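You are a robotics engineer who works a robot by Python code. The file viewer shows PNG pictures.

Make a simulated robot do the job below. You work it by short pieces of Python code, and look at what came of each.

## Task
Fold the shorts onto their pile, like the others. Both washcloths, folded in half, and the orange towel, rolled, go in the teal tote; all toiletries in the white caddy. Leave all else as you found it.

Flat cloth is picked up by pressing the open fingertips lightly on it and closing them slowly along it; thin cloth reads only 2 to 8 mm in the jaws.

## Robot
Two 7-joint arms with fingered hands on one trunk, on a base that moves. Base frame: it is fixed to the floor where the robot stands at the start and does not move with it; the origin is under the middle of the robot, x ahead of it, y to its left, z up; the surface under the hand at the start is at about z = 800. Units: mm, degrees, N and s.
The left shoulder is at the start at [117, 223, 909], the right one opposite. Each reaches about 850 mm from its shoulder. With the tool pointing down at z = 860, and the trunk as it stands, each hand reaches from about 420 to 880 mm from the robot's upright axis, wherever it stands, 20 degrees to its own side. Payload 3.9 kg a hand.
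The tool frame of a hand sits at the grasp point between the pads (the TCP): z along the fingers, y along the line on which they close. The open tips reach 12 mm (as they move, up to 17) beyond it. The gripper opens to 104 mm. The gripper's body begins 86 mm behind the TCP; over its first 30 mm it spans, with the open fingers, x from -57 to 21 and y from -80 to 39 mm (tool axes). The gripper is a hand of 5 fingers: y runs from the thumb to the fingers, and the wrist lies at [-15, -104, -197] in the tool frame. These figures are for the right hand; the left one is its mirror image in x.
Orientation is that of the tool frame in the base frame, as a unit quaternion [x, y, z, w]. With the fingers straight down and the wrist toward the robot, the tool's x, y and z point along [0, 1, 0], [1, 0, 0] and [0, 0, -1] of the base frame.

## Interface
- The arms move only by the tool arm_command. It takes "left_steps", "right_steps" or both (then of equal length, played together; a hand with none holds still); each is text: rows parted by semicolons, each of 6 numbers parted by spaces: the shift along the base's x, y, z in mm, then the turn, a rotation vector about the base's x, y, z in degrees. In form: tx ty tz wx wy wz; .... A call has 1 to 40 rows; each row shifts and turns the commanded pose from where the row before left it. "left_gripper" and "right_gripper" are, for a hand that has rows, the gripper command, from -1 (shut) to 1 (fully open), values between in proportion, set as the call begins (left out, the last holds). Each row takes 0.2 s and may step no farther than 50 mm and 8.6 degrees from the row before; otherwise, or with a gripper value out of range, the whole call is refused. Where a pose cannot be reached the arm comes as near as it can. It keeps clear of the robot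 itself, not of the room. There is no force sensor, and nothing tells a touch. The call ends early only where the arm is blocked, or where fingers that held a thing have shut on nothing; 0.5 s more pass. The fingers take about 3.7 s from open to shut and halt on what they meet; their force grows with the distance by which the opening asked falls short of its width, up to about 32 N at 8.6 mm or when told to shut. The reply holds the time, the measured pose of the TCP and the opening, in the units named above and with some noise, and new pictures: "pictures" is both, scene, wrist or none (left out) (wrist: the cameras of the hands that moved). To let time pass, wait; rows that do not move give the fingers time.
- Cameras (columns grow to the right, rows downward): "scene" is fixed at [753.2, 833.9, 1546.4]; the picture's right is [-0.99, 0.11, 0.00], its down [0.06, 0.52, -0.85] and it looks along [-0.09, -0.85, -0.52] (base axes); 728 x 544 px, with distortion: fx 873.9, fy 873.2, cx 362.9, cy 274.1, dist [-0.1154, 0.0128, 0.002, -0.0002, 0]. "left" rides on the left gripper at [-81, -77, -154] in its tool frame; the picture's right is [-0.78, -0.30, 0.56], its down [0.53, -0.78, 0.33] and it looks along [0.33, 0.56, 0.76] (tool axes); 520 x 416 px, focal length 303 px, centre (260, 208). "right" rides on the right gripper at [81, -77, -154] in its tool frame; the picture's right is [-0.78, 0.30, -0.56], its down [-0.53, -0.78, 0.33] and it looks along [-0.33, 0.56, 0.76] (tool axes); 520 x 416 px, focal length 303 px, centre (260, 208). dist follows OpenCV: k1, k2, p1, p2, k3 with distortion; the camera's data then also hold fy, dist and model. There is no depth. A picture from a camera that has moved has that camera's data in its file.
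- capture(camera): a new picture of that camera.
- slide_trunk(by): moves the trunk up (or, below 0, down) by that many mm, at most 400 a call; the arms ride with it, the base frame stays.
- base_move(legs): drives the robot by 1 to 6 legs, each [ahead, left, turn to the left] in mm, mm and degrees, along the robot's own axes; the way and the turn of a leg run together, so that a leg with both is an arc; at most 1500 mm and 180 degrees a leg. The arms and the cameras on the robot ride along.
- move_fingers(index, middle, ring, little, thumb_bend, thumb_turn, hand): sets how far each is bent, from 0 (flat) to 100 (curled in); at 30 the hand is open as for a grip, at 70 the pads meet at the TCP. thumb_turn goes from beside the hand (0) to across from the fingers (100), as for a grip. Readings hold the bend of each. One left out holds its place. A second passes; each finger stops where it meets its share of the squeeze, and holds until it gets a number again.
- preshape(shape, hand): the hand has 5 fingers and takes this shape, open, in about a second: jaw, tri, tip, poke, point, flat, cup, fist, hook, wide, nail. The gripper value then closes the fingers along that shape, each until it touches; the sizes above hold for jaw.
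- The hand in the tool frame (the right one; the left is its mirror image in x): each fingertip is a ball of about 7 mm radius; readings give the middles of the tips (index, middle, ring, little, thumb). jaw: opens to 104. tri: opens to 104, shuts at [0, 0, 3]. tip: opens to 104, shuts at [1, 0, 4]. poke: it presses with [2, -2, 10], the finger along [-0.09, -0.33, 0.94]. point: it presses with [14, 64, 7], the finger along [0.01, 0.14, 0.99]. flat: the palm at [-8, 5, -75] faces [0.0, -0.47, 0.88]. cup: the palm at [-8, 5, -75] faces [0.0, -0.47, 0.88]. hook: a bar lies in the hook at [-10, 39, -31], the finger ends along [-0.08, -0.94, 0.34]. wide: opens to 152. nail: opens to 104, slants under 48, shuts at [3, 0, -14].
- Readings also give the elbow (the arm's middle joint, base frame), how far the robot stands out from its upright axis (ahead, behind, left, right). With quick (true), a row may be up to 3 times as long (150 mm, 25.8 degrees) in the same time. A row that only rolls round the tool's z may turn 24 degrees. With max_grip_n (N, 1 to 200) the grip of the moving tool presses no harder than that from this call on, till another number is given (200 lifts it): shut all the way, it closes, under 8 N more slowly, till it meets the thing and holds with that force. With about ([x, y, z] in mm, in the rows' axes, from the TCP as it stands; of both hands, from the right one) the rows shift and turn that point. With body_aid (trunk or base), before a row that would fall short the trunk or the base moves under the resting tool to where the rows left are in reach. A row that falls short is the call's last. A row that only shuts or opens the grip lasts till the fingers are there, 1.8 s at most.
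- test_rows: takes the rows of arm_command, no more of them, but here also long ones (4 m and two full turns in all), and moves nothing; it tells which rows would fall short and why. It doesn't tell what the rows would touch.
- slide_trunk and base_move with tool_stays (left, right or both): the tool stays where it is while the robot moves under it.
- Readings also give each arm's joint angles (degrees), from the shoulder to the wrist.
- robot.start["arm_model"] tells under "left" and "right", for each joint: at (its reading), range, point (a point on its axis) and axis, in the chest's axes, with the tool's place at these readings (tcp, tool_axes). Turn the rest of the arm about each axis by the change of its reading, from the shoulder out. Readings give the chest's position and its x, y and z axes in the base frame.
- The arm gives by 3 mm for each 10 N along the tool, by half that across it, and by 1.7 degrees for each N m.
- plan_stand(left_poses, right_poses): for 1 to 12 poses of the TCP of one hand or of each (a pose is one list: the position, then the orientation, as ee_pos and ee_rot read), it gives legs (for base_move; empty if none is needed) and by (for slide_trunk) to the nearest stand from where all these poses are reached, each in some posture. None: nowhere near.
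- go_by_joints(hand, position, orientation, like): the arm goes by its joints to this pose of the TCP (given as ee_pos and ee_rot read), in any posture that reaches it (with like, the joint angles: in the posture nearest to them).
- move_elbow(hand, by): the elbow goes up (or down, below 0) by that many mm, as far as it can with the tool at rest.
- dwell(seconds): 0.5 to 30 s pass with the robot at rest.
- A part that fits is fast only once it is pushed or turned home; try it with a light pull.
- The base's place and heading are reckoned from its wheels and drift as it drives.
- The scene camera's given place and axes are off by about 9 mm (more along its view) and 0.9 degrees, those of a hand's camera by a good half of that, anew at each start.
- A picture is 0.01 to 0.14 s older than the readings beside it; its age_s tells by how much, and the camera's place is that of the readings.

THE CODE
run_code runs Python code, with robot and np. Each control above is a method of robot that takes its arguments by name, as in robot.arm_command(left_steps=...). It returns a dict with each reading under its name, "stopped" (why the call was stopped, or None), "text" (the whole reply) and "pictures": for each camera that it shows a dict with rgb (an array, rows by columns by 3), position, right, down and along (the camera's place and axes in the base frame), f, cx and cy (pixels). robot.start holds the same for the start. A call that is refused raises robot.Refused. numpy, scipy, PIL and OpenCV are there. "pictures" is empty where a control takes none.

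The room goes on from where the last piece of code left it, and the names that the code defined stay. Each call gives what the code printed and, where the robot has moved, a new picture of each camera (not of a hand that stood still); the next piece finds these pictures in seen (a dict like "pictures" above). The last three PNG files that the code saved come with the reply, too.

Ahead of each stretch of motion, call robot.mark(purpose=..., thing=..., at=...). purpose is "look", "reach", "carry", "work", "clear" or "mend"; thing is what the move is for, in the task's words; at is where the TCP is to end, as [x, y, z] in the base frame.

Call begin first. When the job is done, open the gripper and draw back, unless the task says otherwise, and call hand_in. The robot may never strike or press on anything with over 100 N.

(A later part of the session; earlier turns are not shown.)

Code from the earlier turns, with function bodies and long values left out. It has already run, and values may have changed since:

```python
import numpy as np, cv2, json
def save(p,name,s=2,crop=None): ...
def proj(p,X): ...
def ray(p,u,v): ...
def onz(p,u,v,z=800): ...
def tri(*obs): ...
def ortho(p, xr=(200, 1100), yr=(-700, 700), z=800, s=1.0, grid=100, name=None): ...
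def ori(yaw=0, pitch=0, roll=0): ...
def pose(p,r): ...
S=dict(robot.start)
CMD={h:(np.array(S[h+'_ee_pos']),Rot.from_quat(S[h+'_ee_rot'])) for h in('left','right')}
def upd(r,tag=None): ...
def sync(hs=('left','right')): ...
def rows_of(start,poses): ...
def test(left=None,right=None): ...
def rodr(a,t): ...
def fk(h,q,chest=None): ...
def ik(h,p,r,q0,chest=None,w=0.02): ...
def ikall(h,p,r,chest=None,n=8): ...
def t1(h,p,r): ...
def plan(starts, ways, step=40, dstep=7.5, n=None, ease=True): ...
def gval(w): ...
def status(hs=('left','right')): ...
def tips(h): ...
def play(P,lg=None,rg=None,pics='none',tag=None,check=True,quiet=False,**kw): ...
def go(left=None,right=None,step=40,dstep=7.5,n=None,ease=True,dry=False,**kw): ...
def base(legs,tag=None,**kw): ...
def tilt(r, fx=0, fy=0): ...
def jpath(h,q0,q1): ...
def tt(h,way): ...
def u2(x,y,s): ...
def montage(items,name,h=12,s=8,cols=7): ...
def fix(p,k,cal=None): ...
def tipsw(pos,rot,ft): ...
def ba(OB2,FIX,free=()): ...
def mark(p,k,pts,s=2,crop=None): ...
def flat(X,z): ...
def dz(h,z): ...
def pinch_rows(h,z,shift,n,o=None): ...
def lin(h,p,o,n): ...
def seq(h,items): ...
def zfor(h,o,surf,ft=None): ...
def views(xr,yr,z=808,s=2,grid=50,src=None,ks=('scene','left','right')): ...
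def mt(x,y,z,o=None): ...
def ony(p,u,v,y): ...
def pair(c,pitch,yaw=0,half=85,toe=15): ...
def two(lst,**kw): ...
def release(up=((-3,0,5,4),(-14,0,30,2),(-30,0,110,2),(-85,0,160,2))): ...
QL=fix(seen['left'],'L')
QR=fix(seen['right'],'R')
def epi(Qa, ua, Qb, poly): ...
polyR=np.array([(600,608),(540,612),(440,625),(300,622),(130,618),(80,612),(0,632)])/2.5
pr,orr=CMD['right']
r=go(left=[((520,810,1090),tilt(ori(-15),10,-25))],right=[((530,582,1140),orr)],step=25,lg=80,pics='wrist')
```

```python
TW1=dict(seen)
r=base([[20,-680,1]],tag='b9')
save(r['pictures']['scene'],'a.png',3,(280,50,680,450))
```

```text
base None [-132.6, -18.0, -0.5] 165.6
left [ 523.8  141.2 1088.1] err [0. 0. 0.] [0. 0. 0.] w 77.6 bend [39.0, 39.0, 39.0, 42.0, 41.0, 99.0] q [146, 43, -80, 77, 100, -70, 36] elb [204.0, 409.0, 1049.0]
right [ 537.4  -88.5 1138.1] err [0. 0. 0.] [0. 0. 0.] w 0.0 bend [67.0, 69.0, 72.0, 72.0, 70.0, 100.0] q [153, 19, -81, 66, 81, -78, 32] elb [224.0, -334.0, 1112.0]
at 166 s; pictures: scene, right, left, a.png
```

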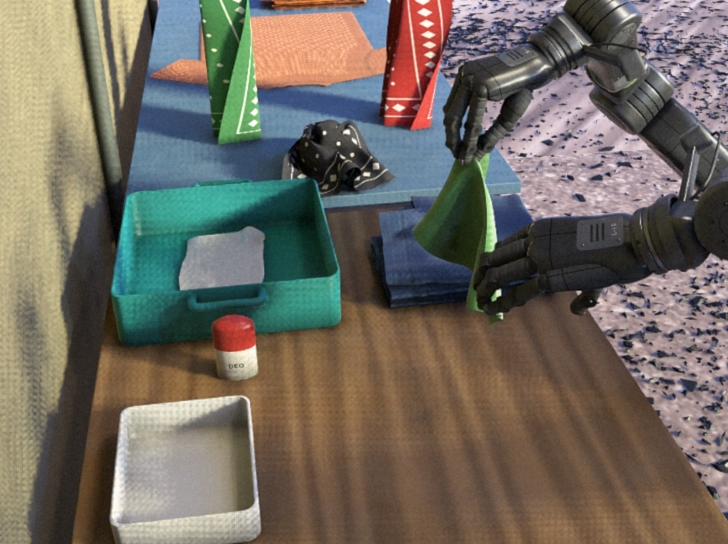

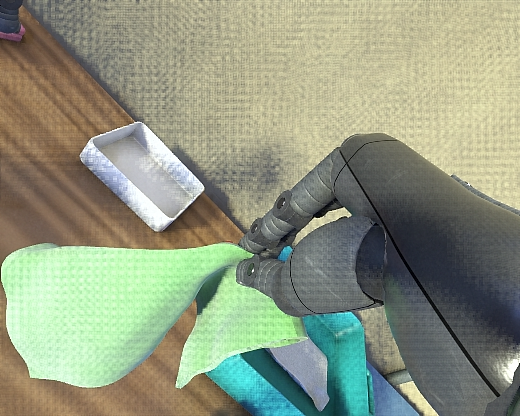

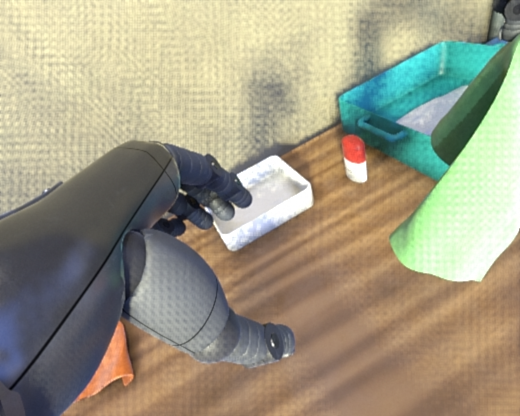

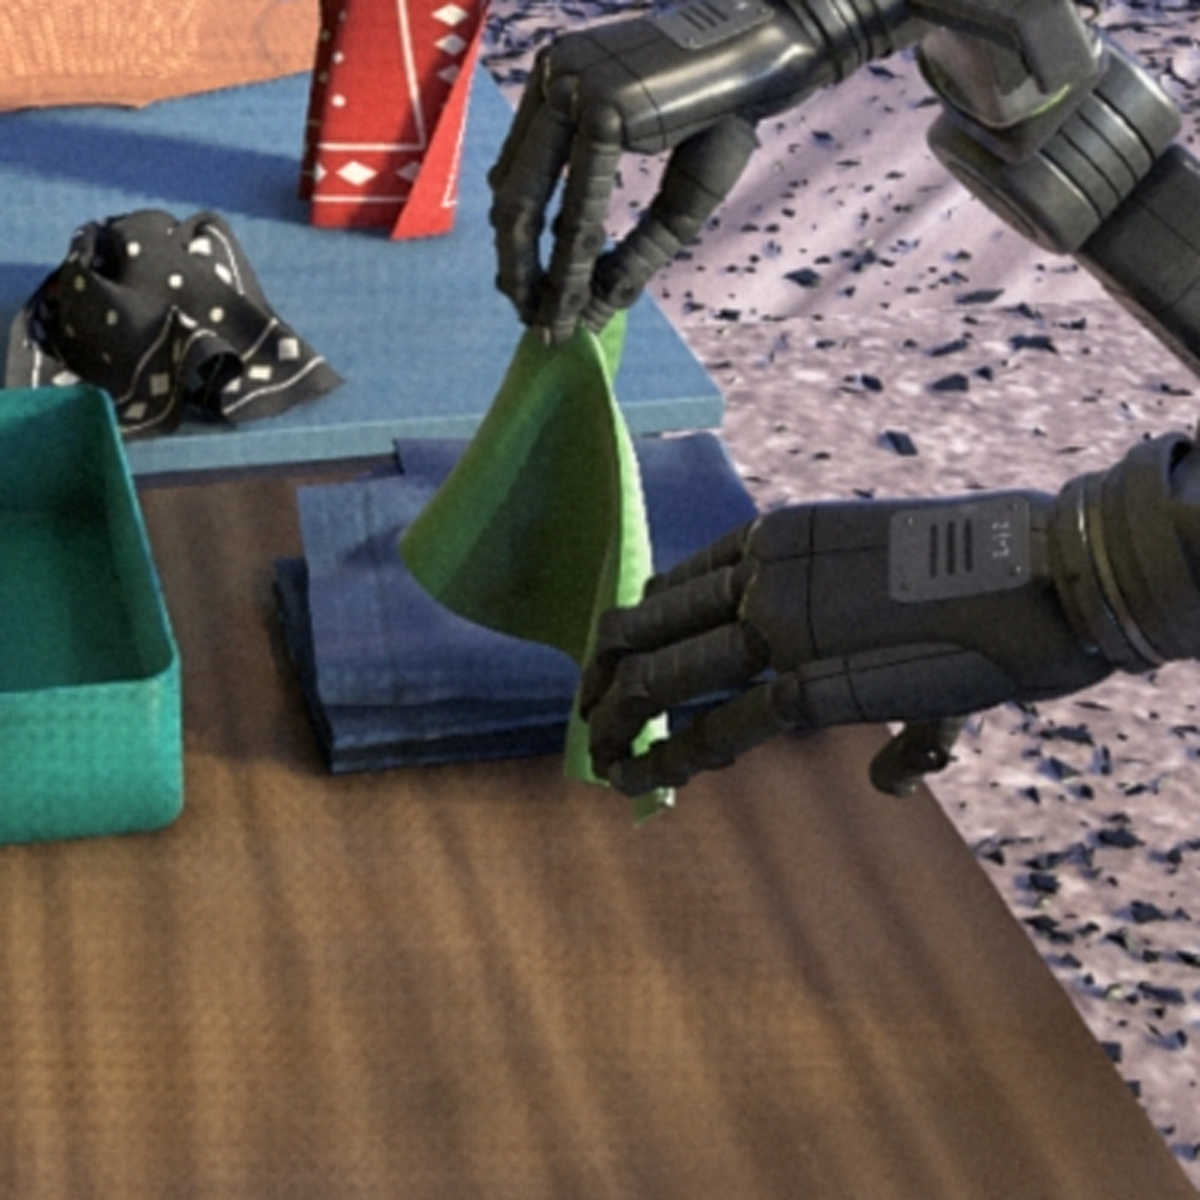

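```python
Q={k:fix(seen[k],k) for k in seen}
save(seen['left'],'a.png',5,(370,20,520,300));save(seen['right'],'b.png',4,(0,220,320,400));save(seen['scene'],'c.png',7,(400,140,530,335))
print('near corner',tri((Q['left'],483,281),(Q['right'],31,377)),proj(Q['scene'],tri((Q['left'],483,281),(Q['right'],31,377))[0])[0])
polyR=np.array([(60,246),(40,243),(15,252),(2,268),(3,290),(8,330),(31,377)])
for ua in [(391,240),(396,256),(408,268),(440,277),(462,282)]:
    b=epi(Q['left'],np.array(ua),Q['right'],polyR);print(ua,b,proj(Q['scene'],b[0])[0].round())
polyR=np.array([(240,244),(180,249),(100,247),(60,246),(15,252),(2,268)])
for ua in [(512,62),(490,110),(470,143),(450,170),(420,207),(400,229)]:
    b=epi(Q['left'],np.array(ua),Q['right'],polyR);print(ua,b,proj(Q['scene'],b[0])[0].round())
```

```text
near corner (array([497.4, -53.7, 911.2]), [0.7, 0.7]) [487.34005714 321.82292629]
(391, 240) (array([544.3,  17.4, 988.2]), 0.0, array([ 46., 244.])) [466. 305.]
(396, 256) (array([530.4,  24.3, 983.8]), 0.0, array([ 21., 250.])) [479. 311.]
(408, 268) (array([518. ,  22.4, 977.5]), 0.0, array([  5., 265.])) [489. 314.]
(440, 277) (array([504.9,  -2.1, 956.6]), 0.1, array([  5., 310.])) [494. 316.]
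(462, 282) (array([501.6, -29.3, 926.2]), 0.0, array([ 17., 349.])) [489. 323.]
(512, 62) (array([ 522.7,  -59.5, 1124.6]), 0.0, array([203., 247.])) [477. 169.]
(490, 110) (array([ 518.4,  -42.1, 1101.5]), 0.0, array([156., 248.])) [483. 194.]
(470, 143) (array([ 518.8,  -29.3, 1082.6]), 0.1, array([124., 248.])) [484. 213.]
(450, 170) (array([ 522.6,  -18.7, 1062.8]), 0.0, array([101., 247.])) [482. 233.]
(420, 207) (array([ 532.2,   -2.4, 1027.9]), 0.1, array([ 72., 246.])) [475. 267.]
(400, 229) (array([542.2,   8.8, 999.3]), 0.0, array([ 57., 246.])) [467. 293.]
at 166 s; pictures: a.png, b.png, c.png
```

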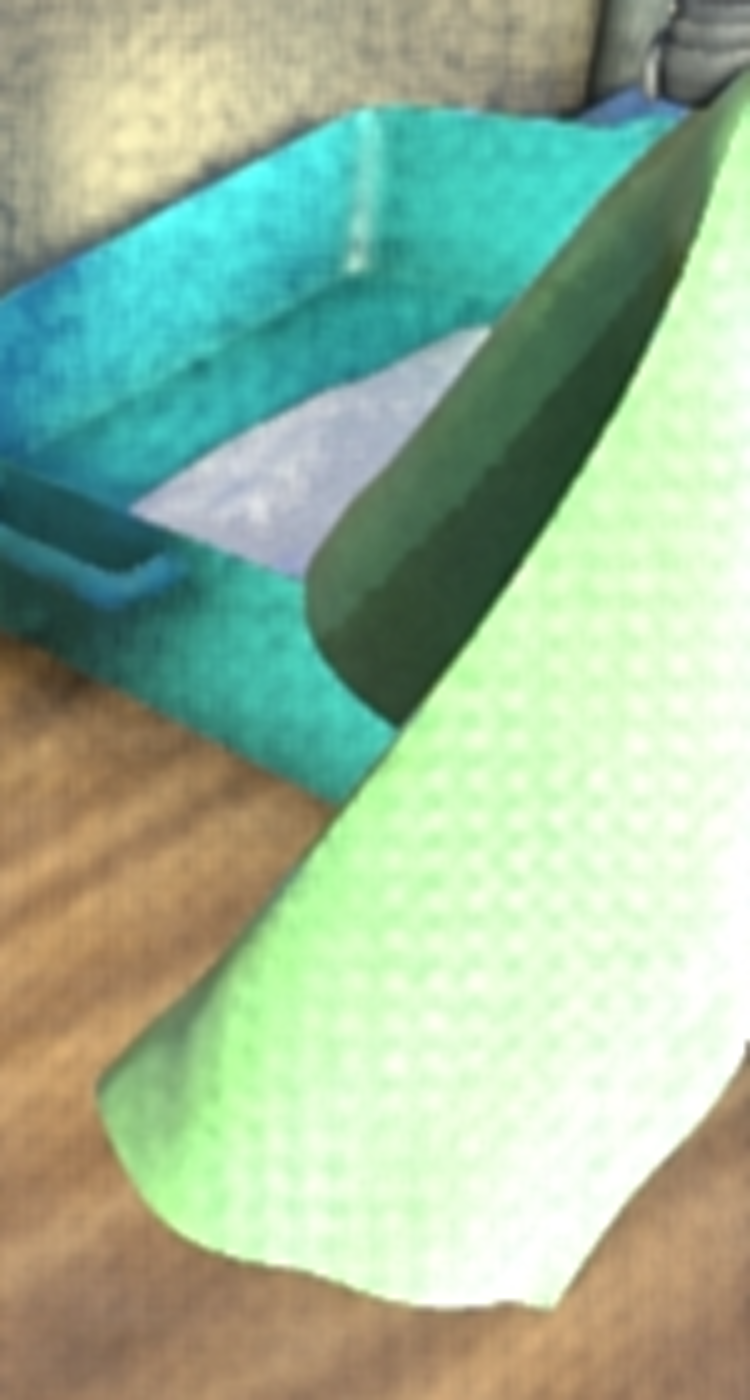

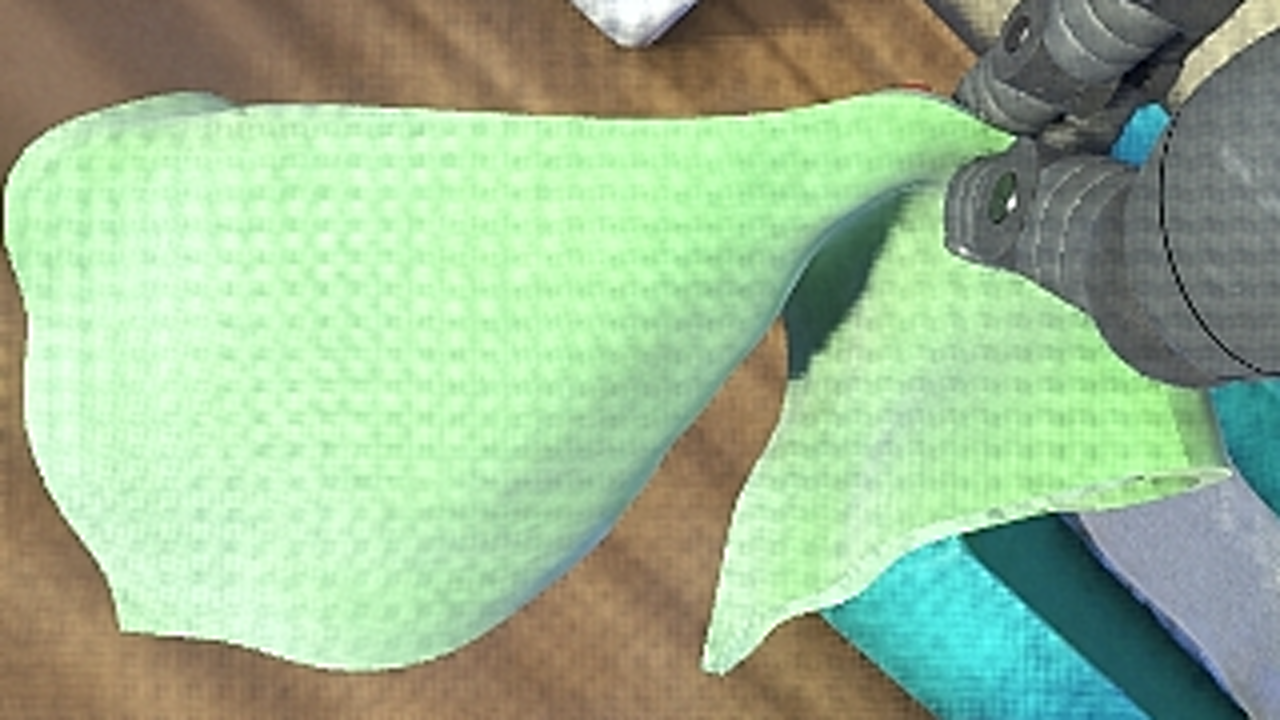

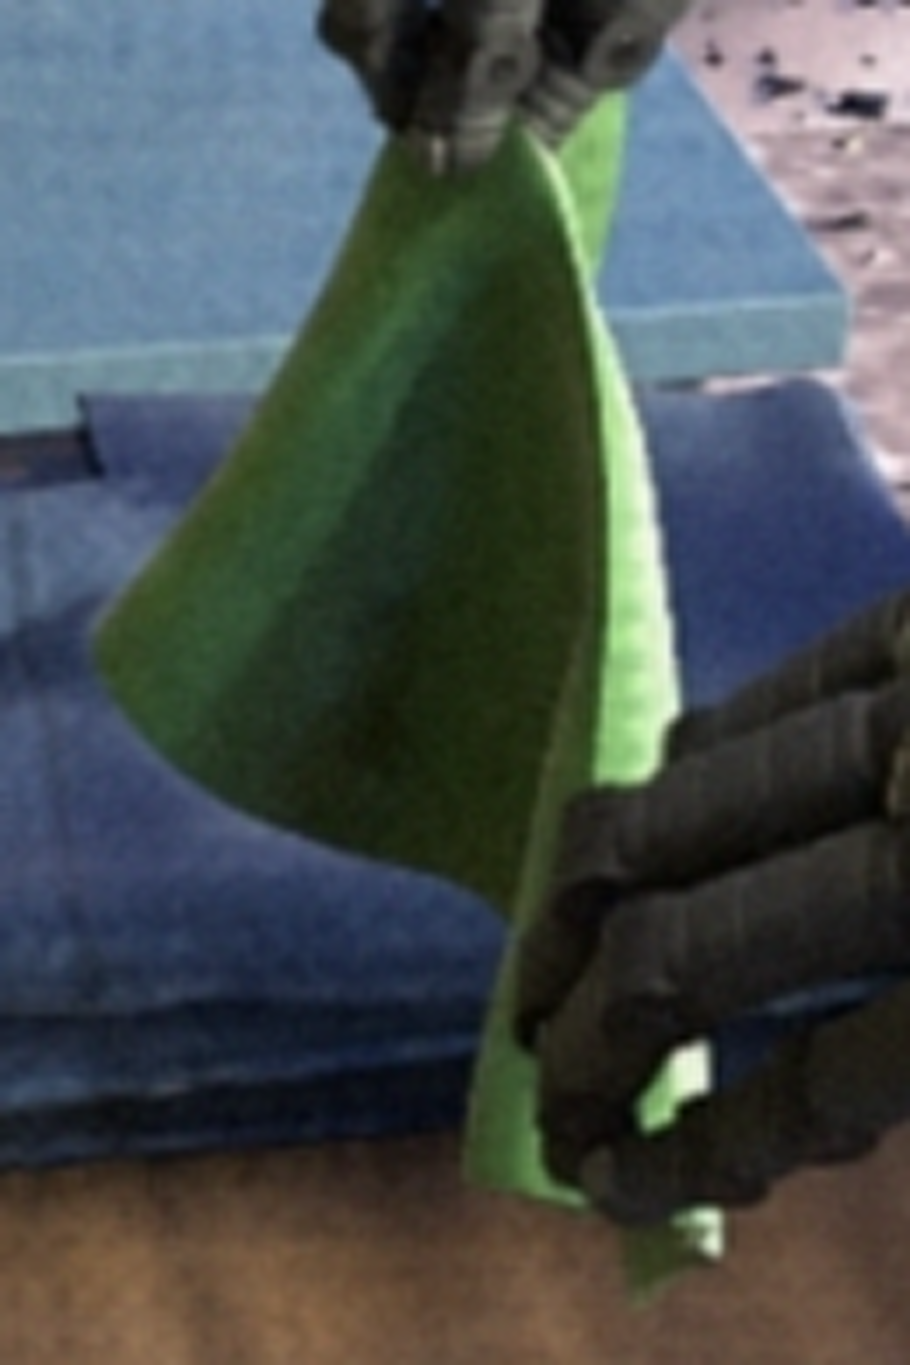

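```python
oG=tilt(ori(-5),0,-48)
tgt=np.array([528,-13,1001.]);ax=oG.apply([0,0,1]);print(ax)
r=go(left=[(tgt-75*ax+[0,10,0],oG),(tgt,oG)],step=22,lg=76,pics='both')
save(r['pictures']['left'],'a.png',3,(120,60,460,400));save(r['pictures']['scene'],'c.png',5,(390,120,600,340))
print(tips('left').round())
```

```text
[ 0.         -0.74314483 -0.66913061]
t 170.8 rows 10
left [ 527.4  -13.3 1001.4] err [-0.6 -0.3  0.4] [ 0.  -0.2  0. ] w 74.0 bend [41.0, 41.0, 41.0, 41.0, 42.0, 99.0] q [134, 36, -82, 88, 95, -51, 72] elb [251.0, 376.0, 1009.0]
[[ 572.  -23. 1006.]
 [ 574.  -12.  994.]
 [ 575.    3.  984.]
 [ 577.   23.  983.]
 [ 481.  -13.  996.]]
at 172 s; pictures: scene, left, a.png, c.png
```

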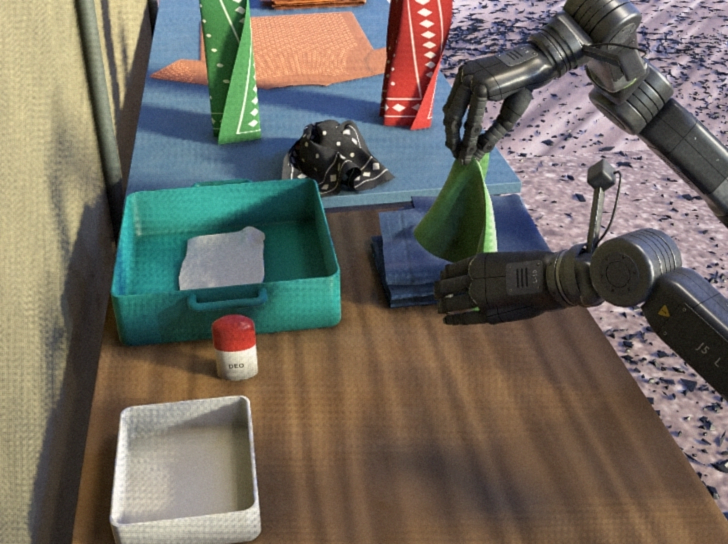

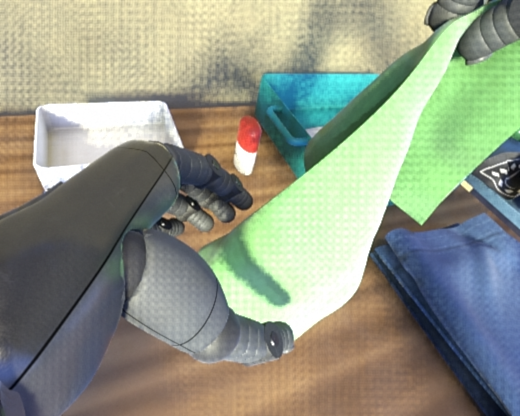

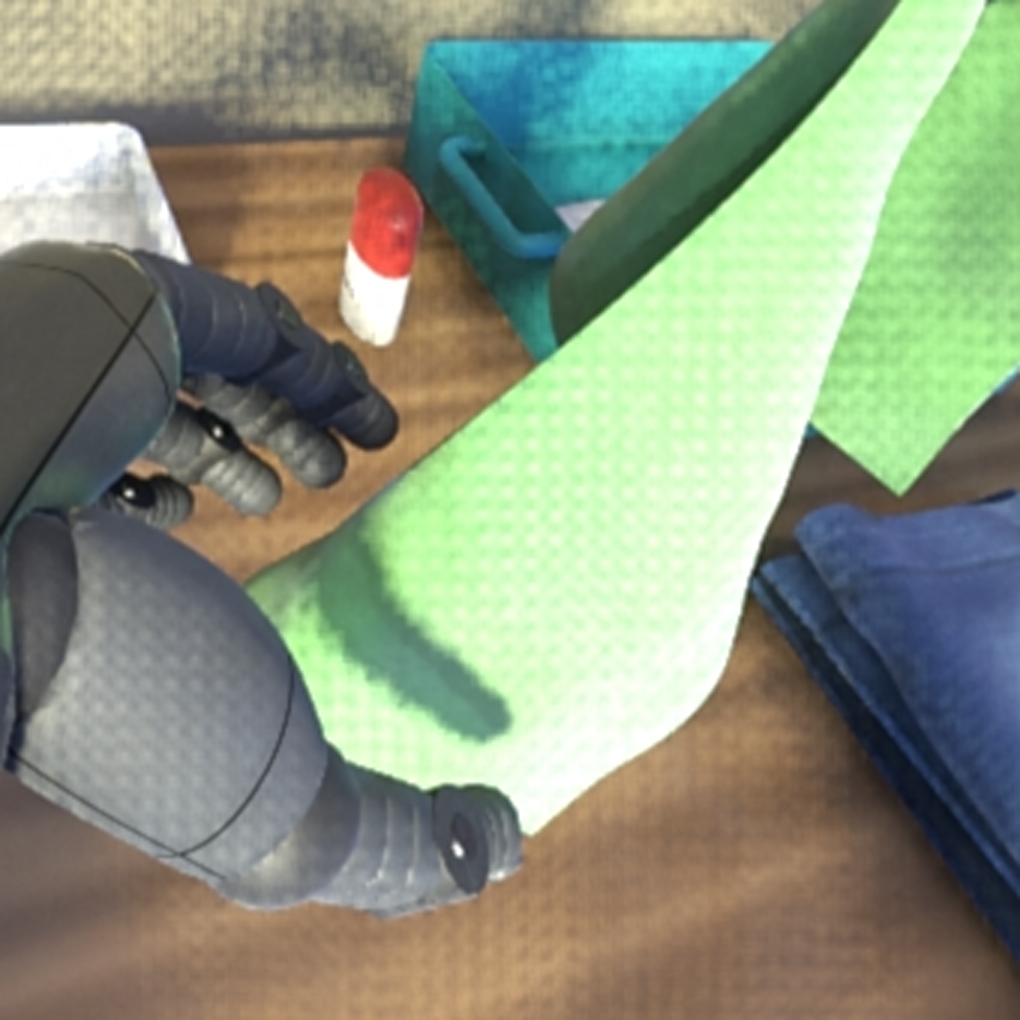

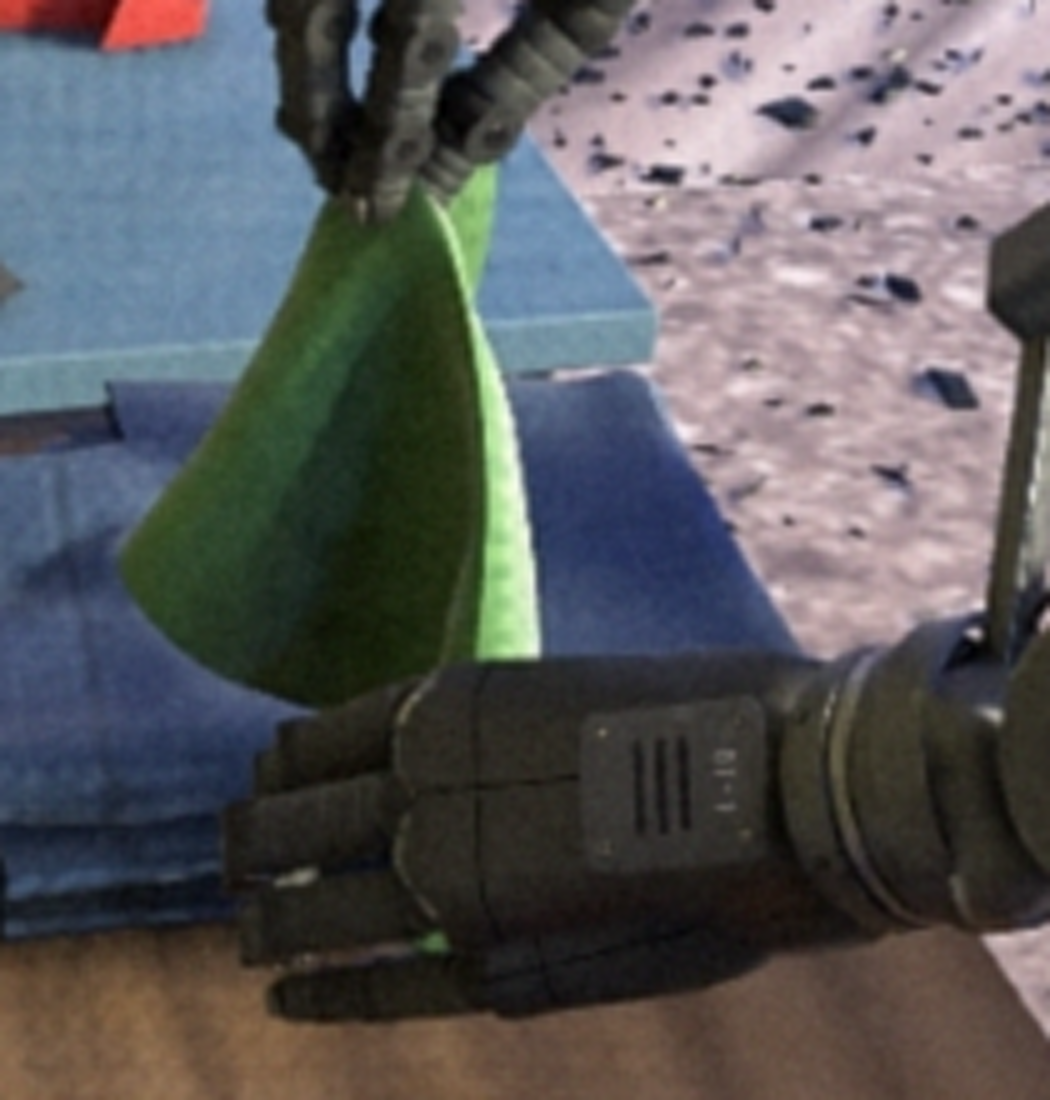

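```python
r=play({'left':[CMD['left']]*14},lg=0,max_grip_n=10,pics='wrist')
print(S['left_fingertips'])
save(r['pictures']['left'],'a.png',3,(120,60,460,400))
```

```text
t 178.3 rows 14
left [ 527.7  -13.  1001.1] err [-0.3  0.   0.1] [ 0.1 -0.1  0.2] w 0.0 bend [68.0, 71.0, 72.0, 72.0, 70.0, 100.0] q [134, 36, -82, 88, 95, -51, 72] elb [251.0, 376.0, 1009.0]
[[-5.3, 3.4, 3.9], [11.6, 1.9, 5.1], [27.2, 0.1, -0.2], [43.5, 2.6, -11.9], [0.8, -14.5, 4.0]]
at 178 s; pictures: scene, left, a.png
```

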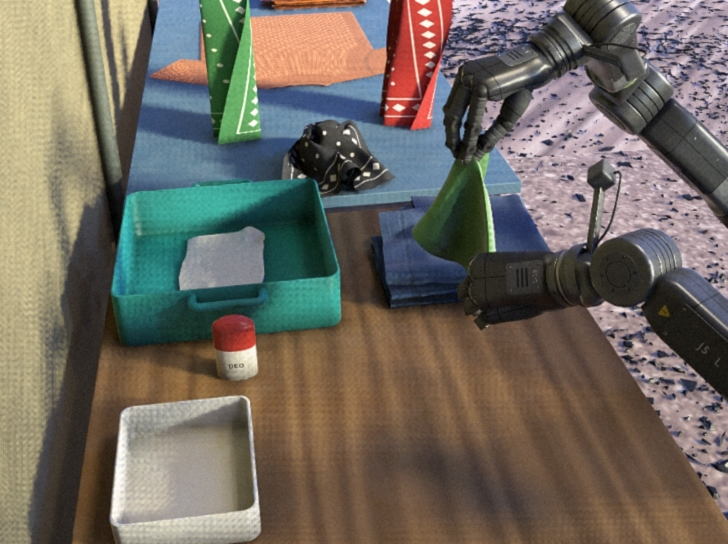

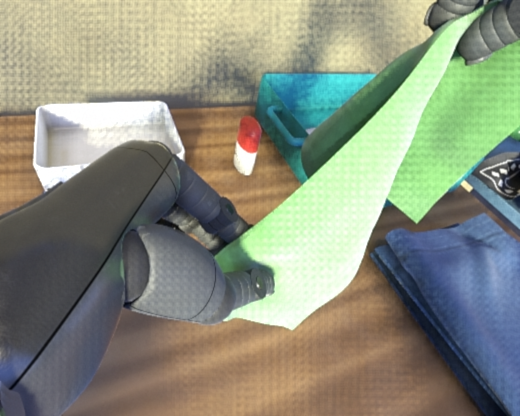

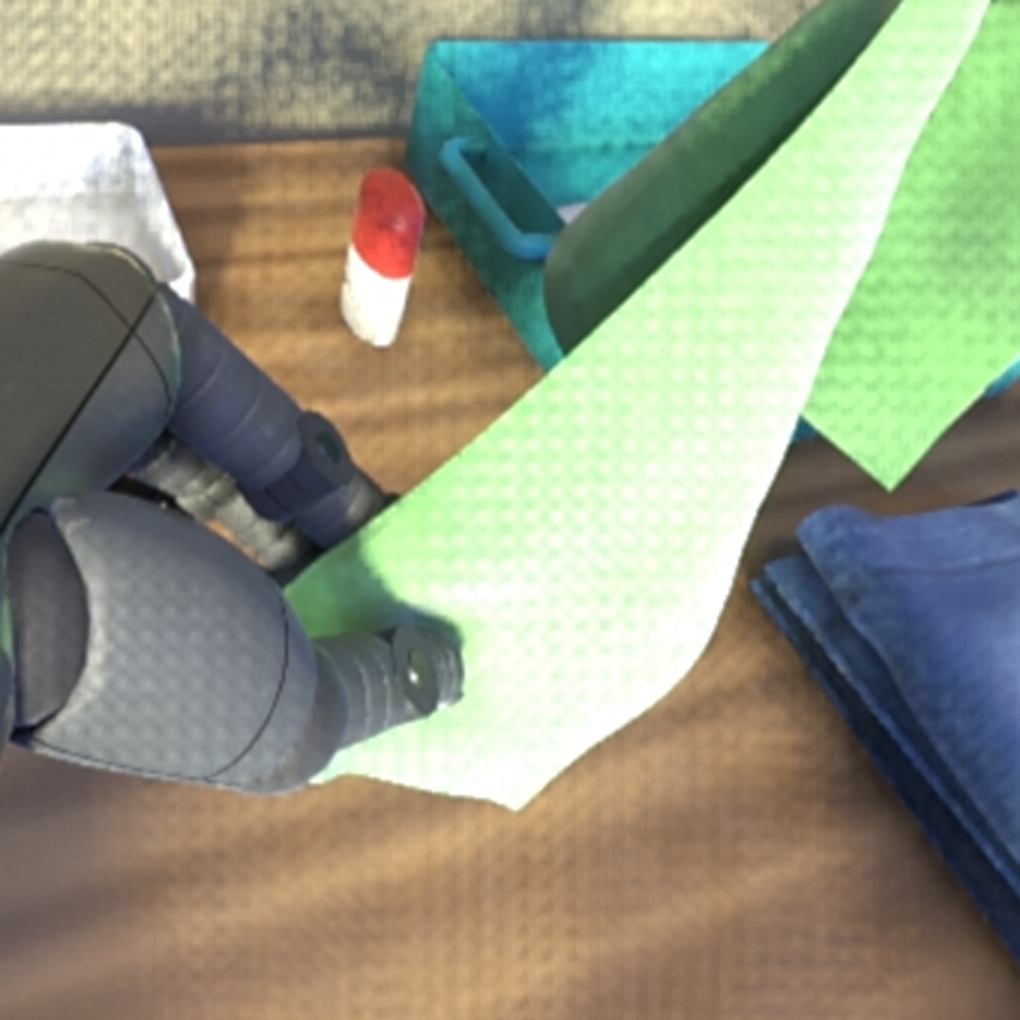

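```python
robot.mark(purpose='carry',thing='green washcloth',at=[815,-300,835])
Lw=[((532,44,1015),tilt(ori(-12),11,-24)),((537,67,1034),tilt(ori(-19),22))]
Rw=[((537,-88,1090),tilt(ori(17),22)),((537,-90,1044),tilt(ori(19),22))]
r=go(left=Lw,right=Rw,step=22,dstep=6,pics='both')
save(r['pictures']['scene'],'c.png',5,(390,140,600,380))
```

```text
t 181.1 rows 11
left [ 536.5   66.1 1033.7] err [-0.5 -0.9 -0.3] [ 0.2 -0.   0.2] w 0.0 bend [68.0, 71.0, 72.0, 72.0, 70.0, 100.0] q [150, 32, -92, 89, 78, -68, 42] elb [222.0, 357.0, 1082.0]
right [ 536.9  -90.3 1043.8] err [-0.1 -0.3 -0.2] [ 0.2  0.1 -0.1] w 0.0 bend [67.0, 69.0, 72.0, 72.0, 70.0, 100.0] q [145, 28, -83, 85, 75, -73, 40] elb [235.0, -379.0, 1069.0]
at 182 s; pictures: scene, right, left, c.png
```

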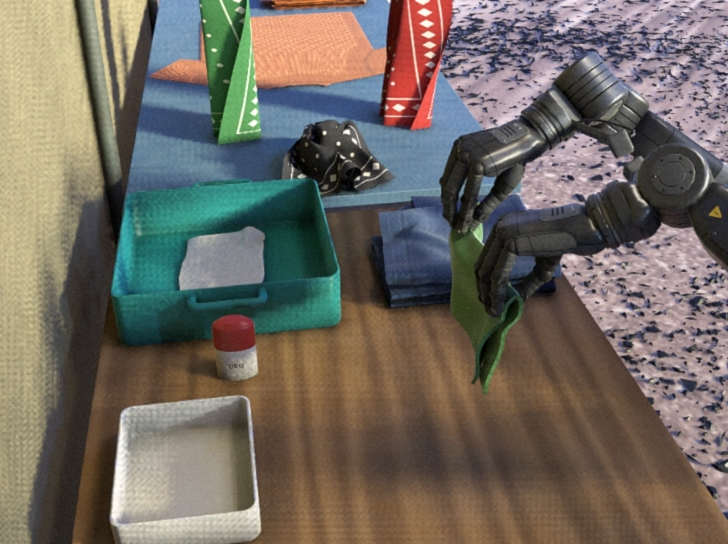

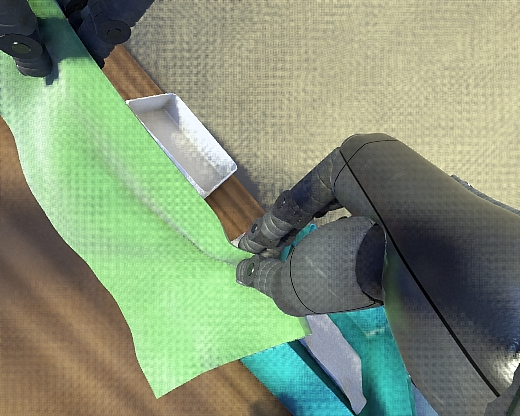

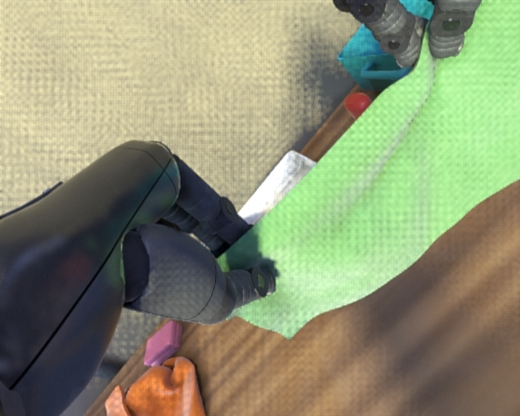

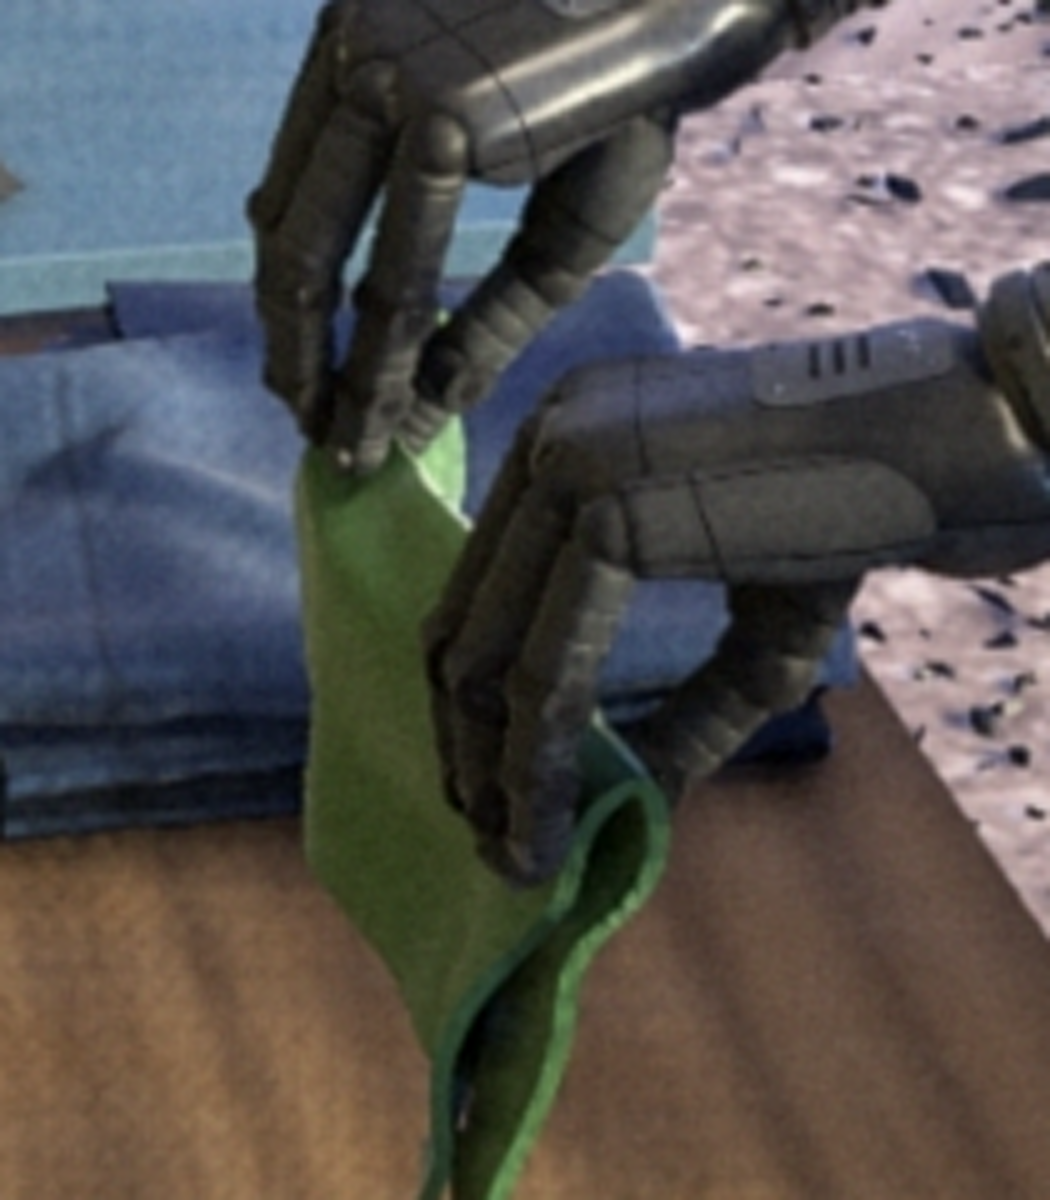

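```python
r=base([[166,-362,0]],tag='b10')
views((620,1060),(-620,-150),z=889,s=2,ks=('left','right'),src={})
```

```text
base None [28.3, -381.4, -0.5] 184.4
left [ 697.  -291.  1034.6] err [0. 0. 0.] [0. 0. 0.] w 0.0 bend [68.0, 71.0, 72.0, 72.0, 70.0, 100.0] q [150, 32, -92, 88, 79, -68, 42] elb [381.0, -3.0, 1082.0]
right [ 697.2 -447.6 1044.7] err [0. 0. 0.] [0. 0. 0.] w 0.0 bend [67.0, 69.0, 72.0, 72.0, 70.0, 100.0] q [145, 28, -83, 85, 75, -73, 40] elb [398.0, -739.0, 1069.0]
left [ 384.   12. 1135.]
right [ 389.  -43. 1147.]
at 185 s; pictures: scene, right, left, a.png, b.png
```

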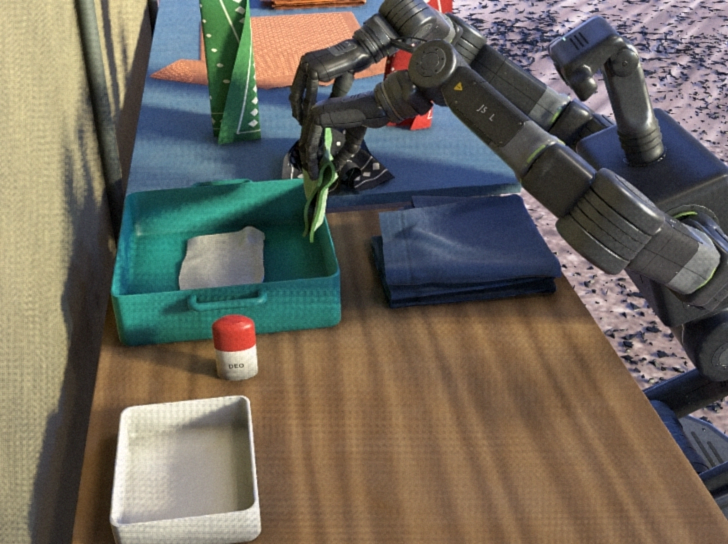

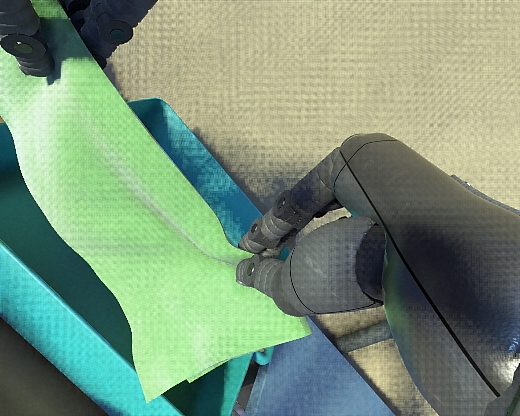

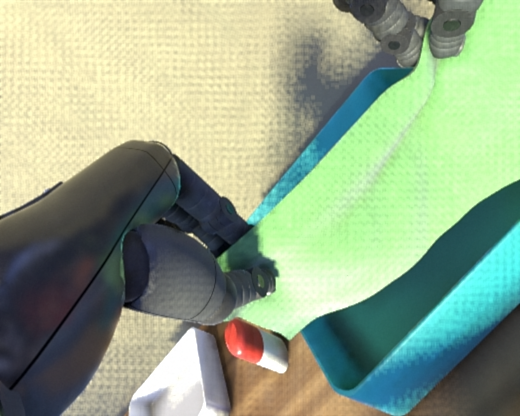

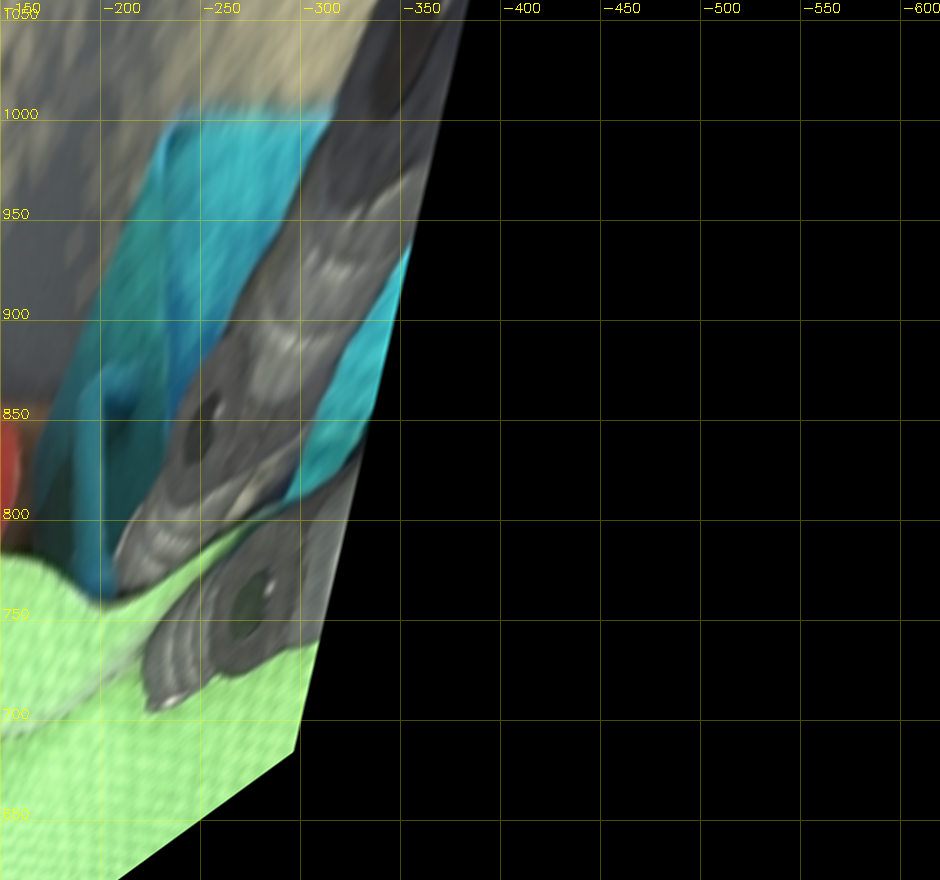

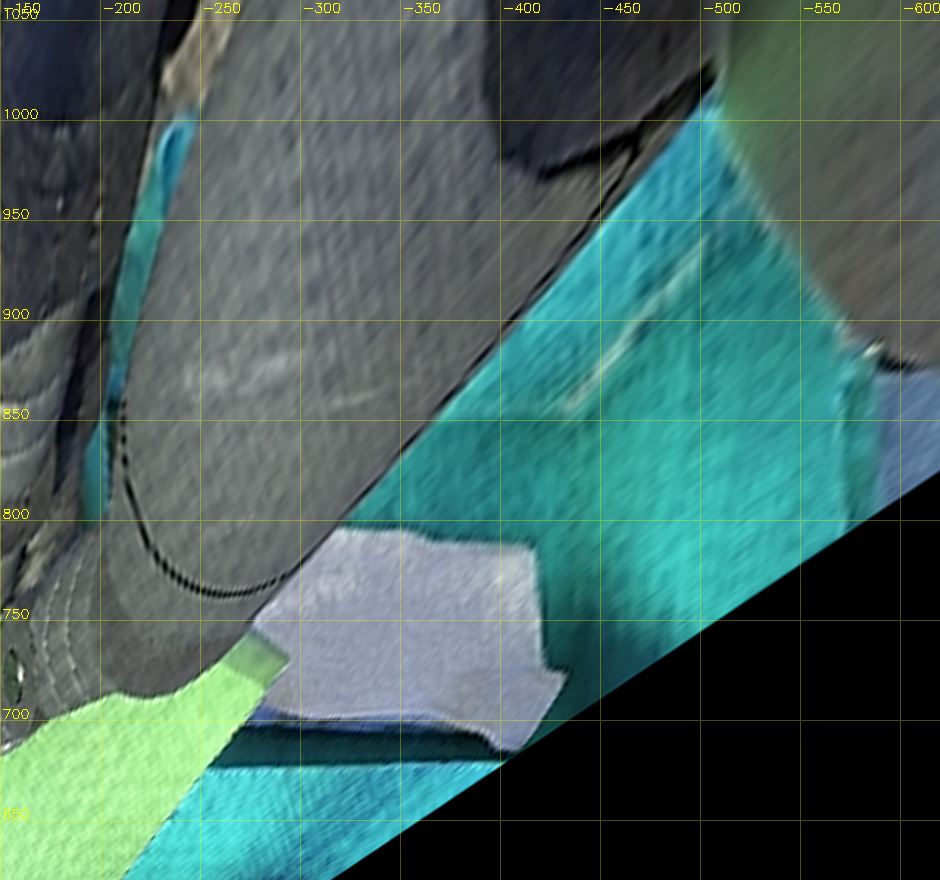

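```python
views((620,1060),(-620,-150),z=889,s=2,ks=('left','right'))
```

```text
left [ 545. -347. 1135.]
right [ 550. -402. 1147.]
at 185 s; pictures: a.png, b.png
```

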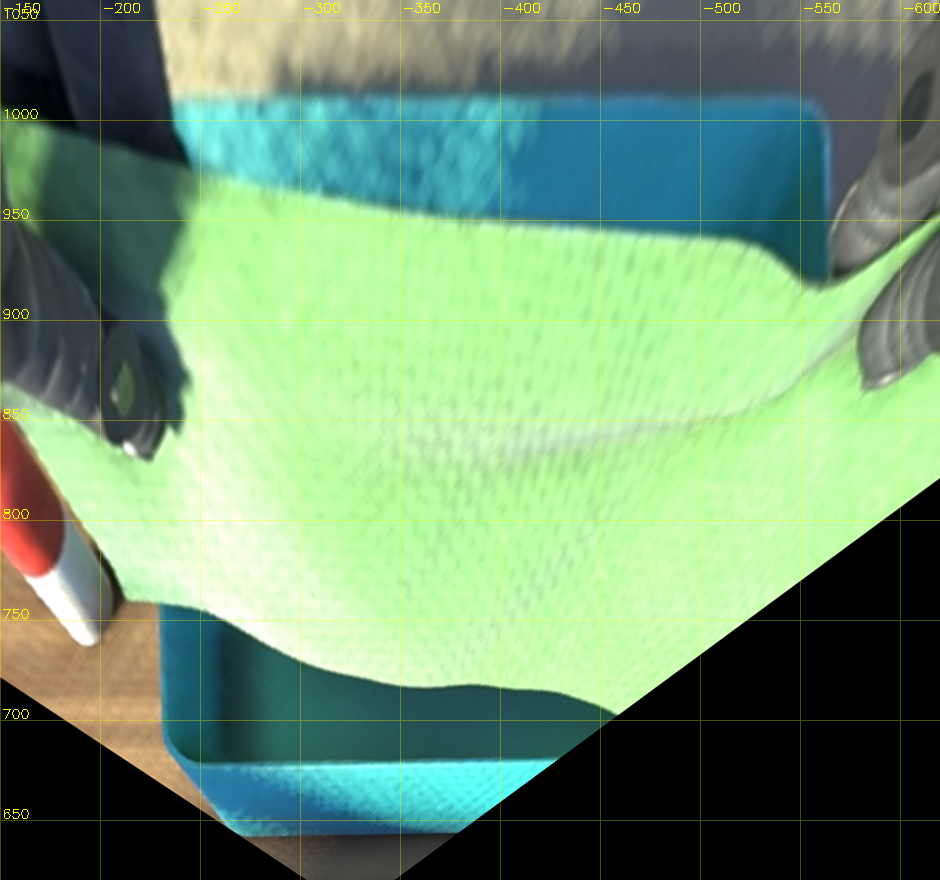

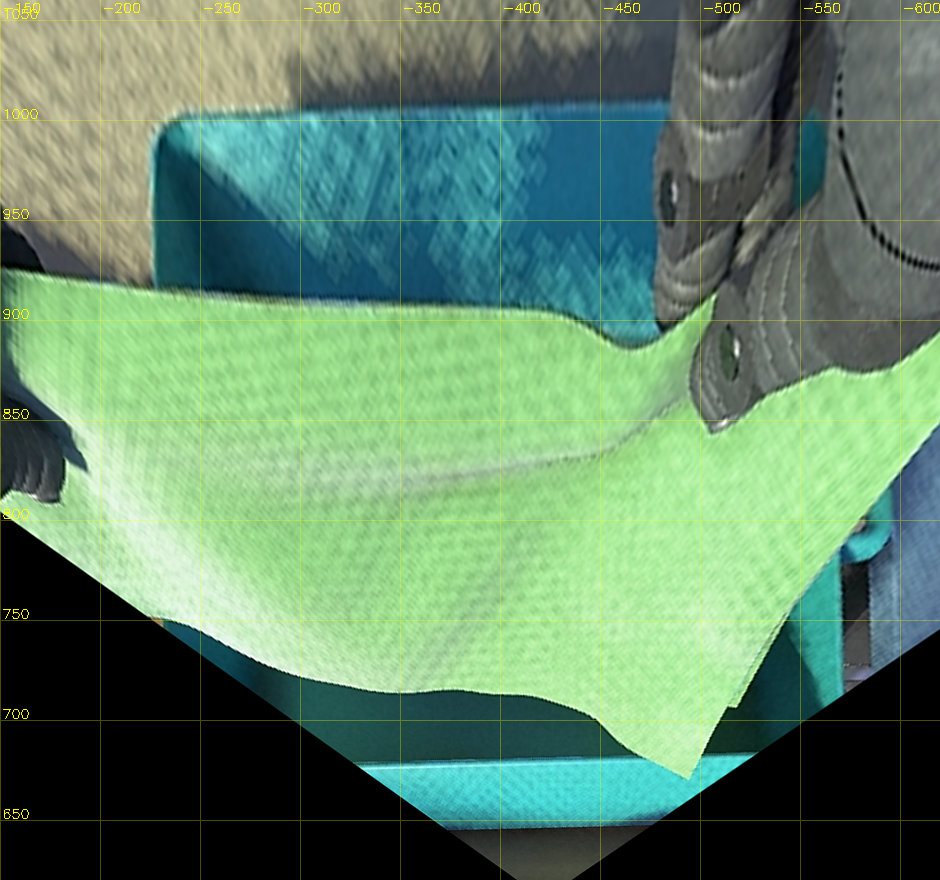

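```python
def gp(x,z,pitch,dx=0,dzl=-9):
    return (np.array([x+dx-2,-314,z+dzl]),tilt(ori(-18),pitch)),(np.array([x+2,-471,z]),tilt(ori(20),pitch))
pts=[gp(820,1030,28),gp(925,975,33),gp(930,940,33),gp(890,922,28,2,-8),gp(845,880,22,7,-4),gp(800,842,16,12,0)]
r=go(left=[p[0] for p in pts],right=[p[1] for p in pts],step=25,pics='both')
save(r['pictures']['scene'],'c.png',4,(90,120,420,350))
```

```text
t 192.1 rows 19
left [ 810.8 -315.8  842. ] err [ 0.8 -1.8  0. ] [ 0.3 -0.1  0. ] w 0.0 bend [68.0, 71.0, 72.0, 72.0, 70.0, 100.0] q [129, 22, -99, 73, 68, -52, 42] elb [450.0, -53.0, 992.0]
right [ 802.1 -471.   842.3] err [0.1 0.  0.3] [ 0.  -0.3 -0.3] w 0.0 bend [67.0, 70.0, 72.0, 72.0, 70.0, 100.0] q [123, 27, -89, 76, 65, -56, 36] elb [443.0, -735.0, 965.0]
at 192 s; pictures: scene, right, left, c.png
```

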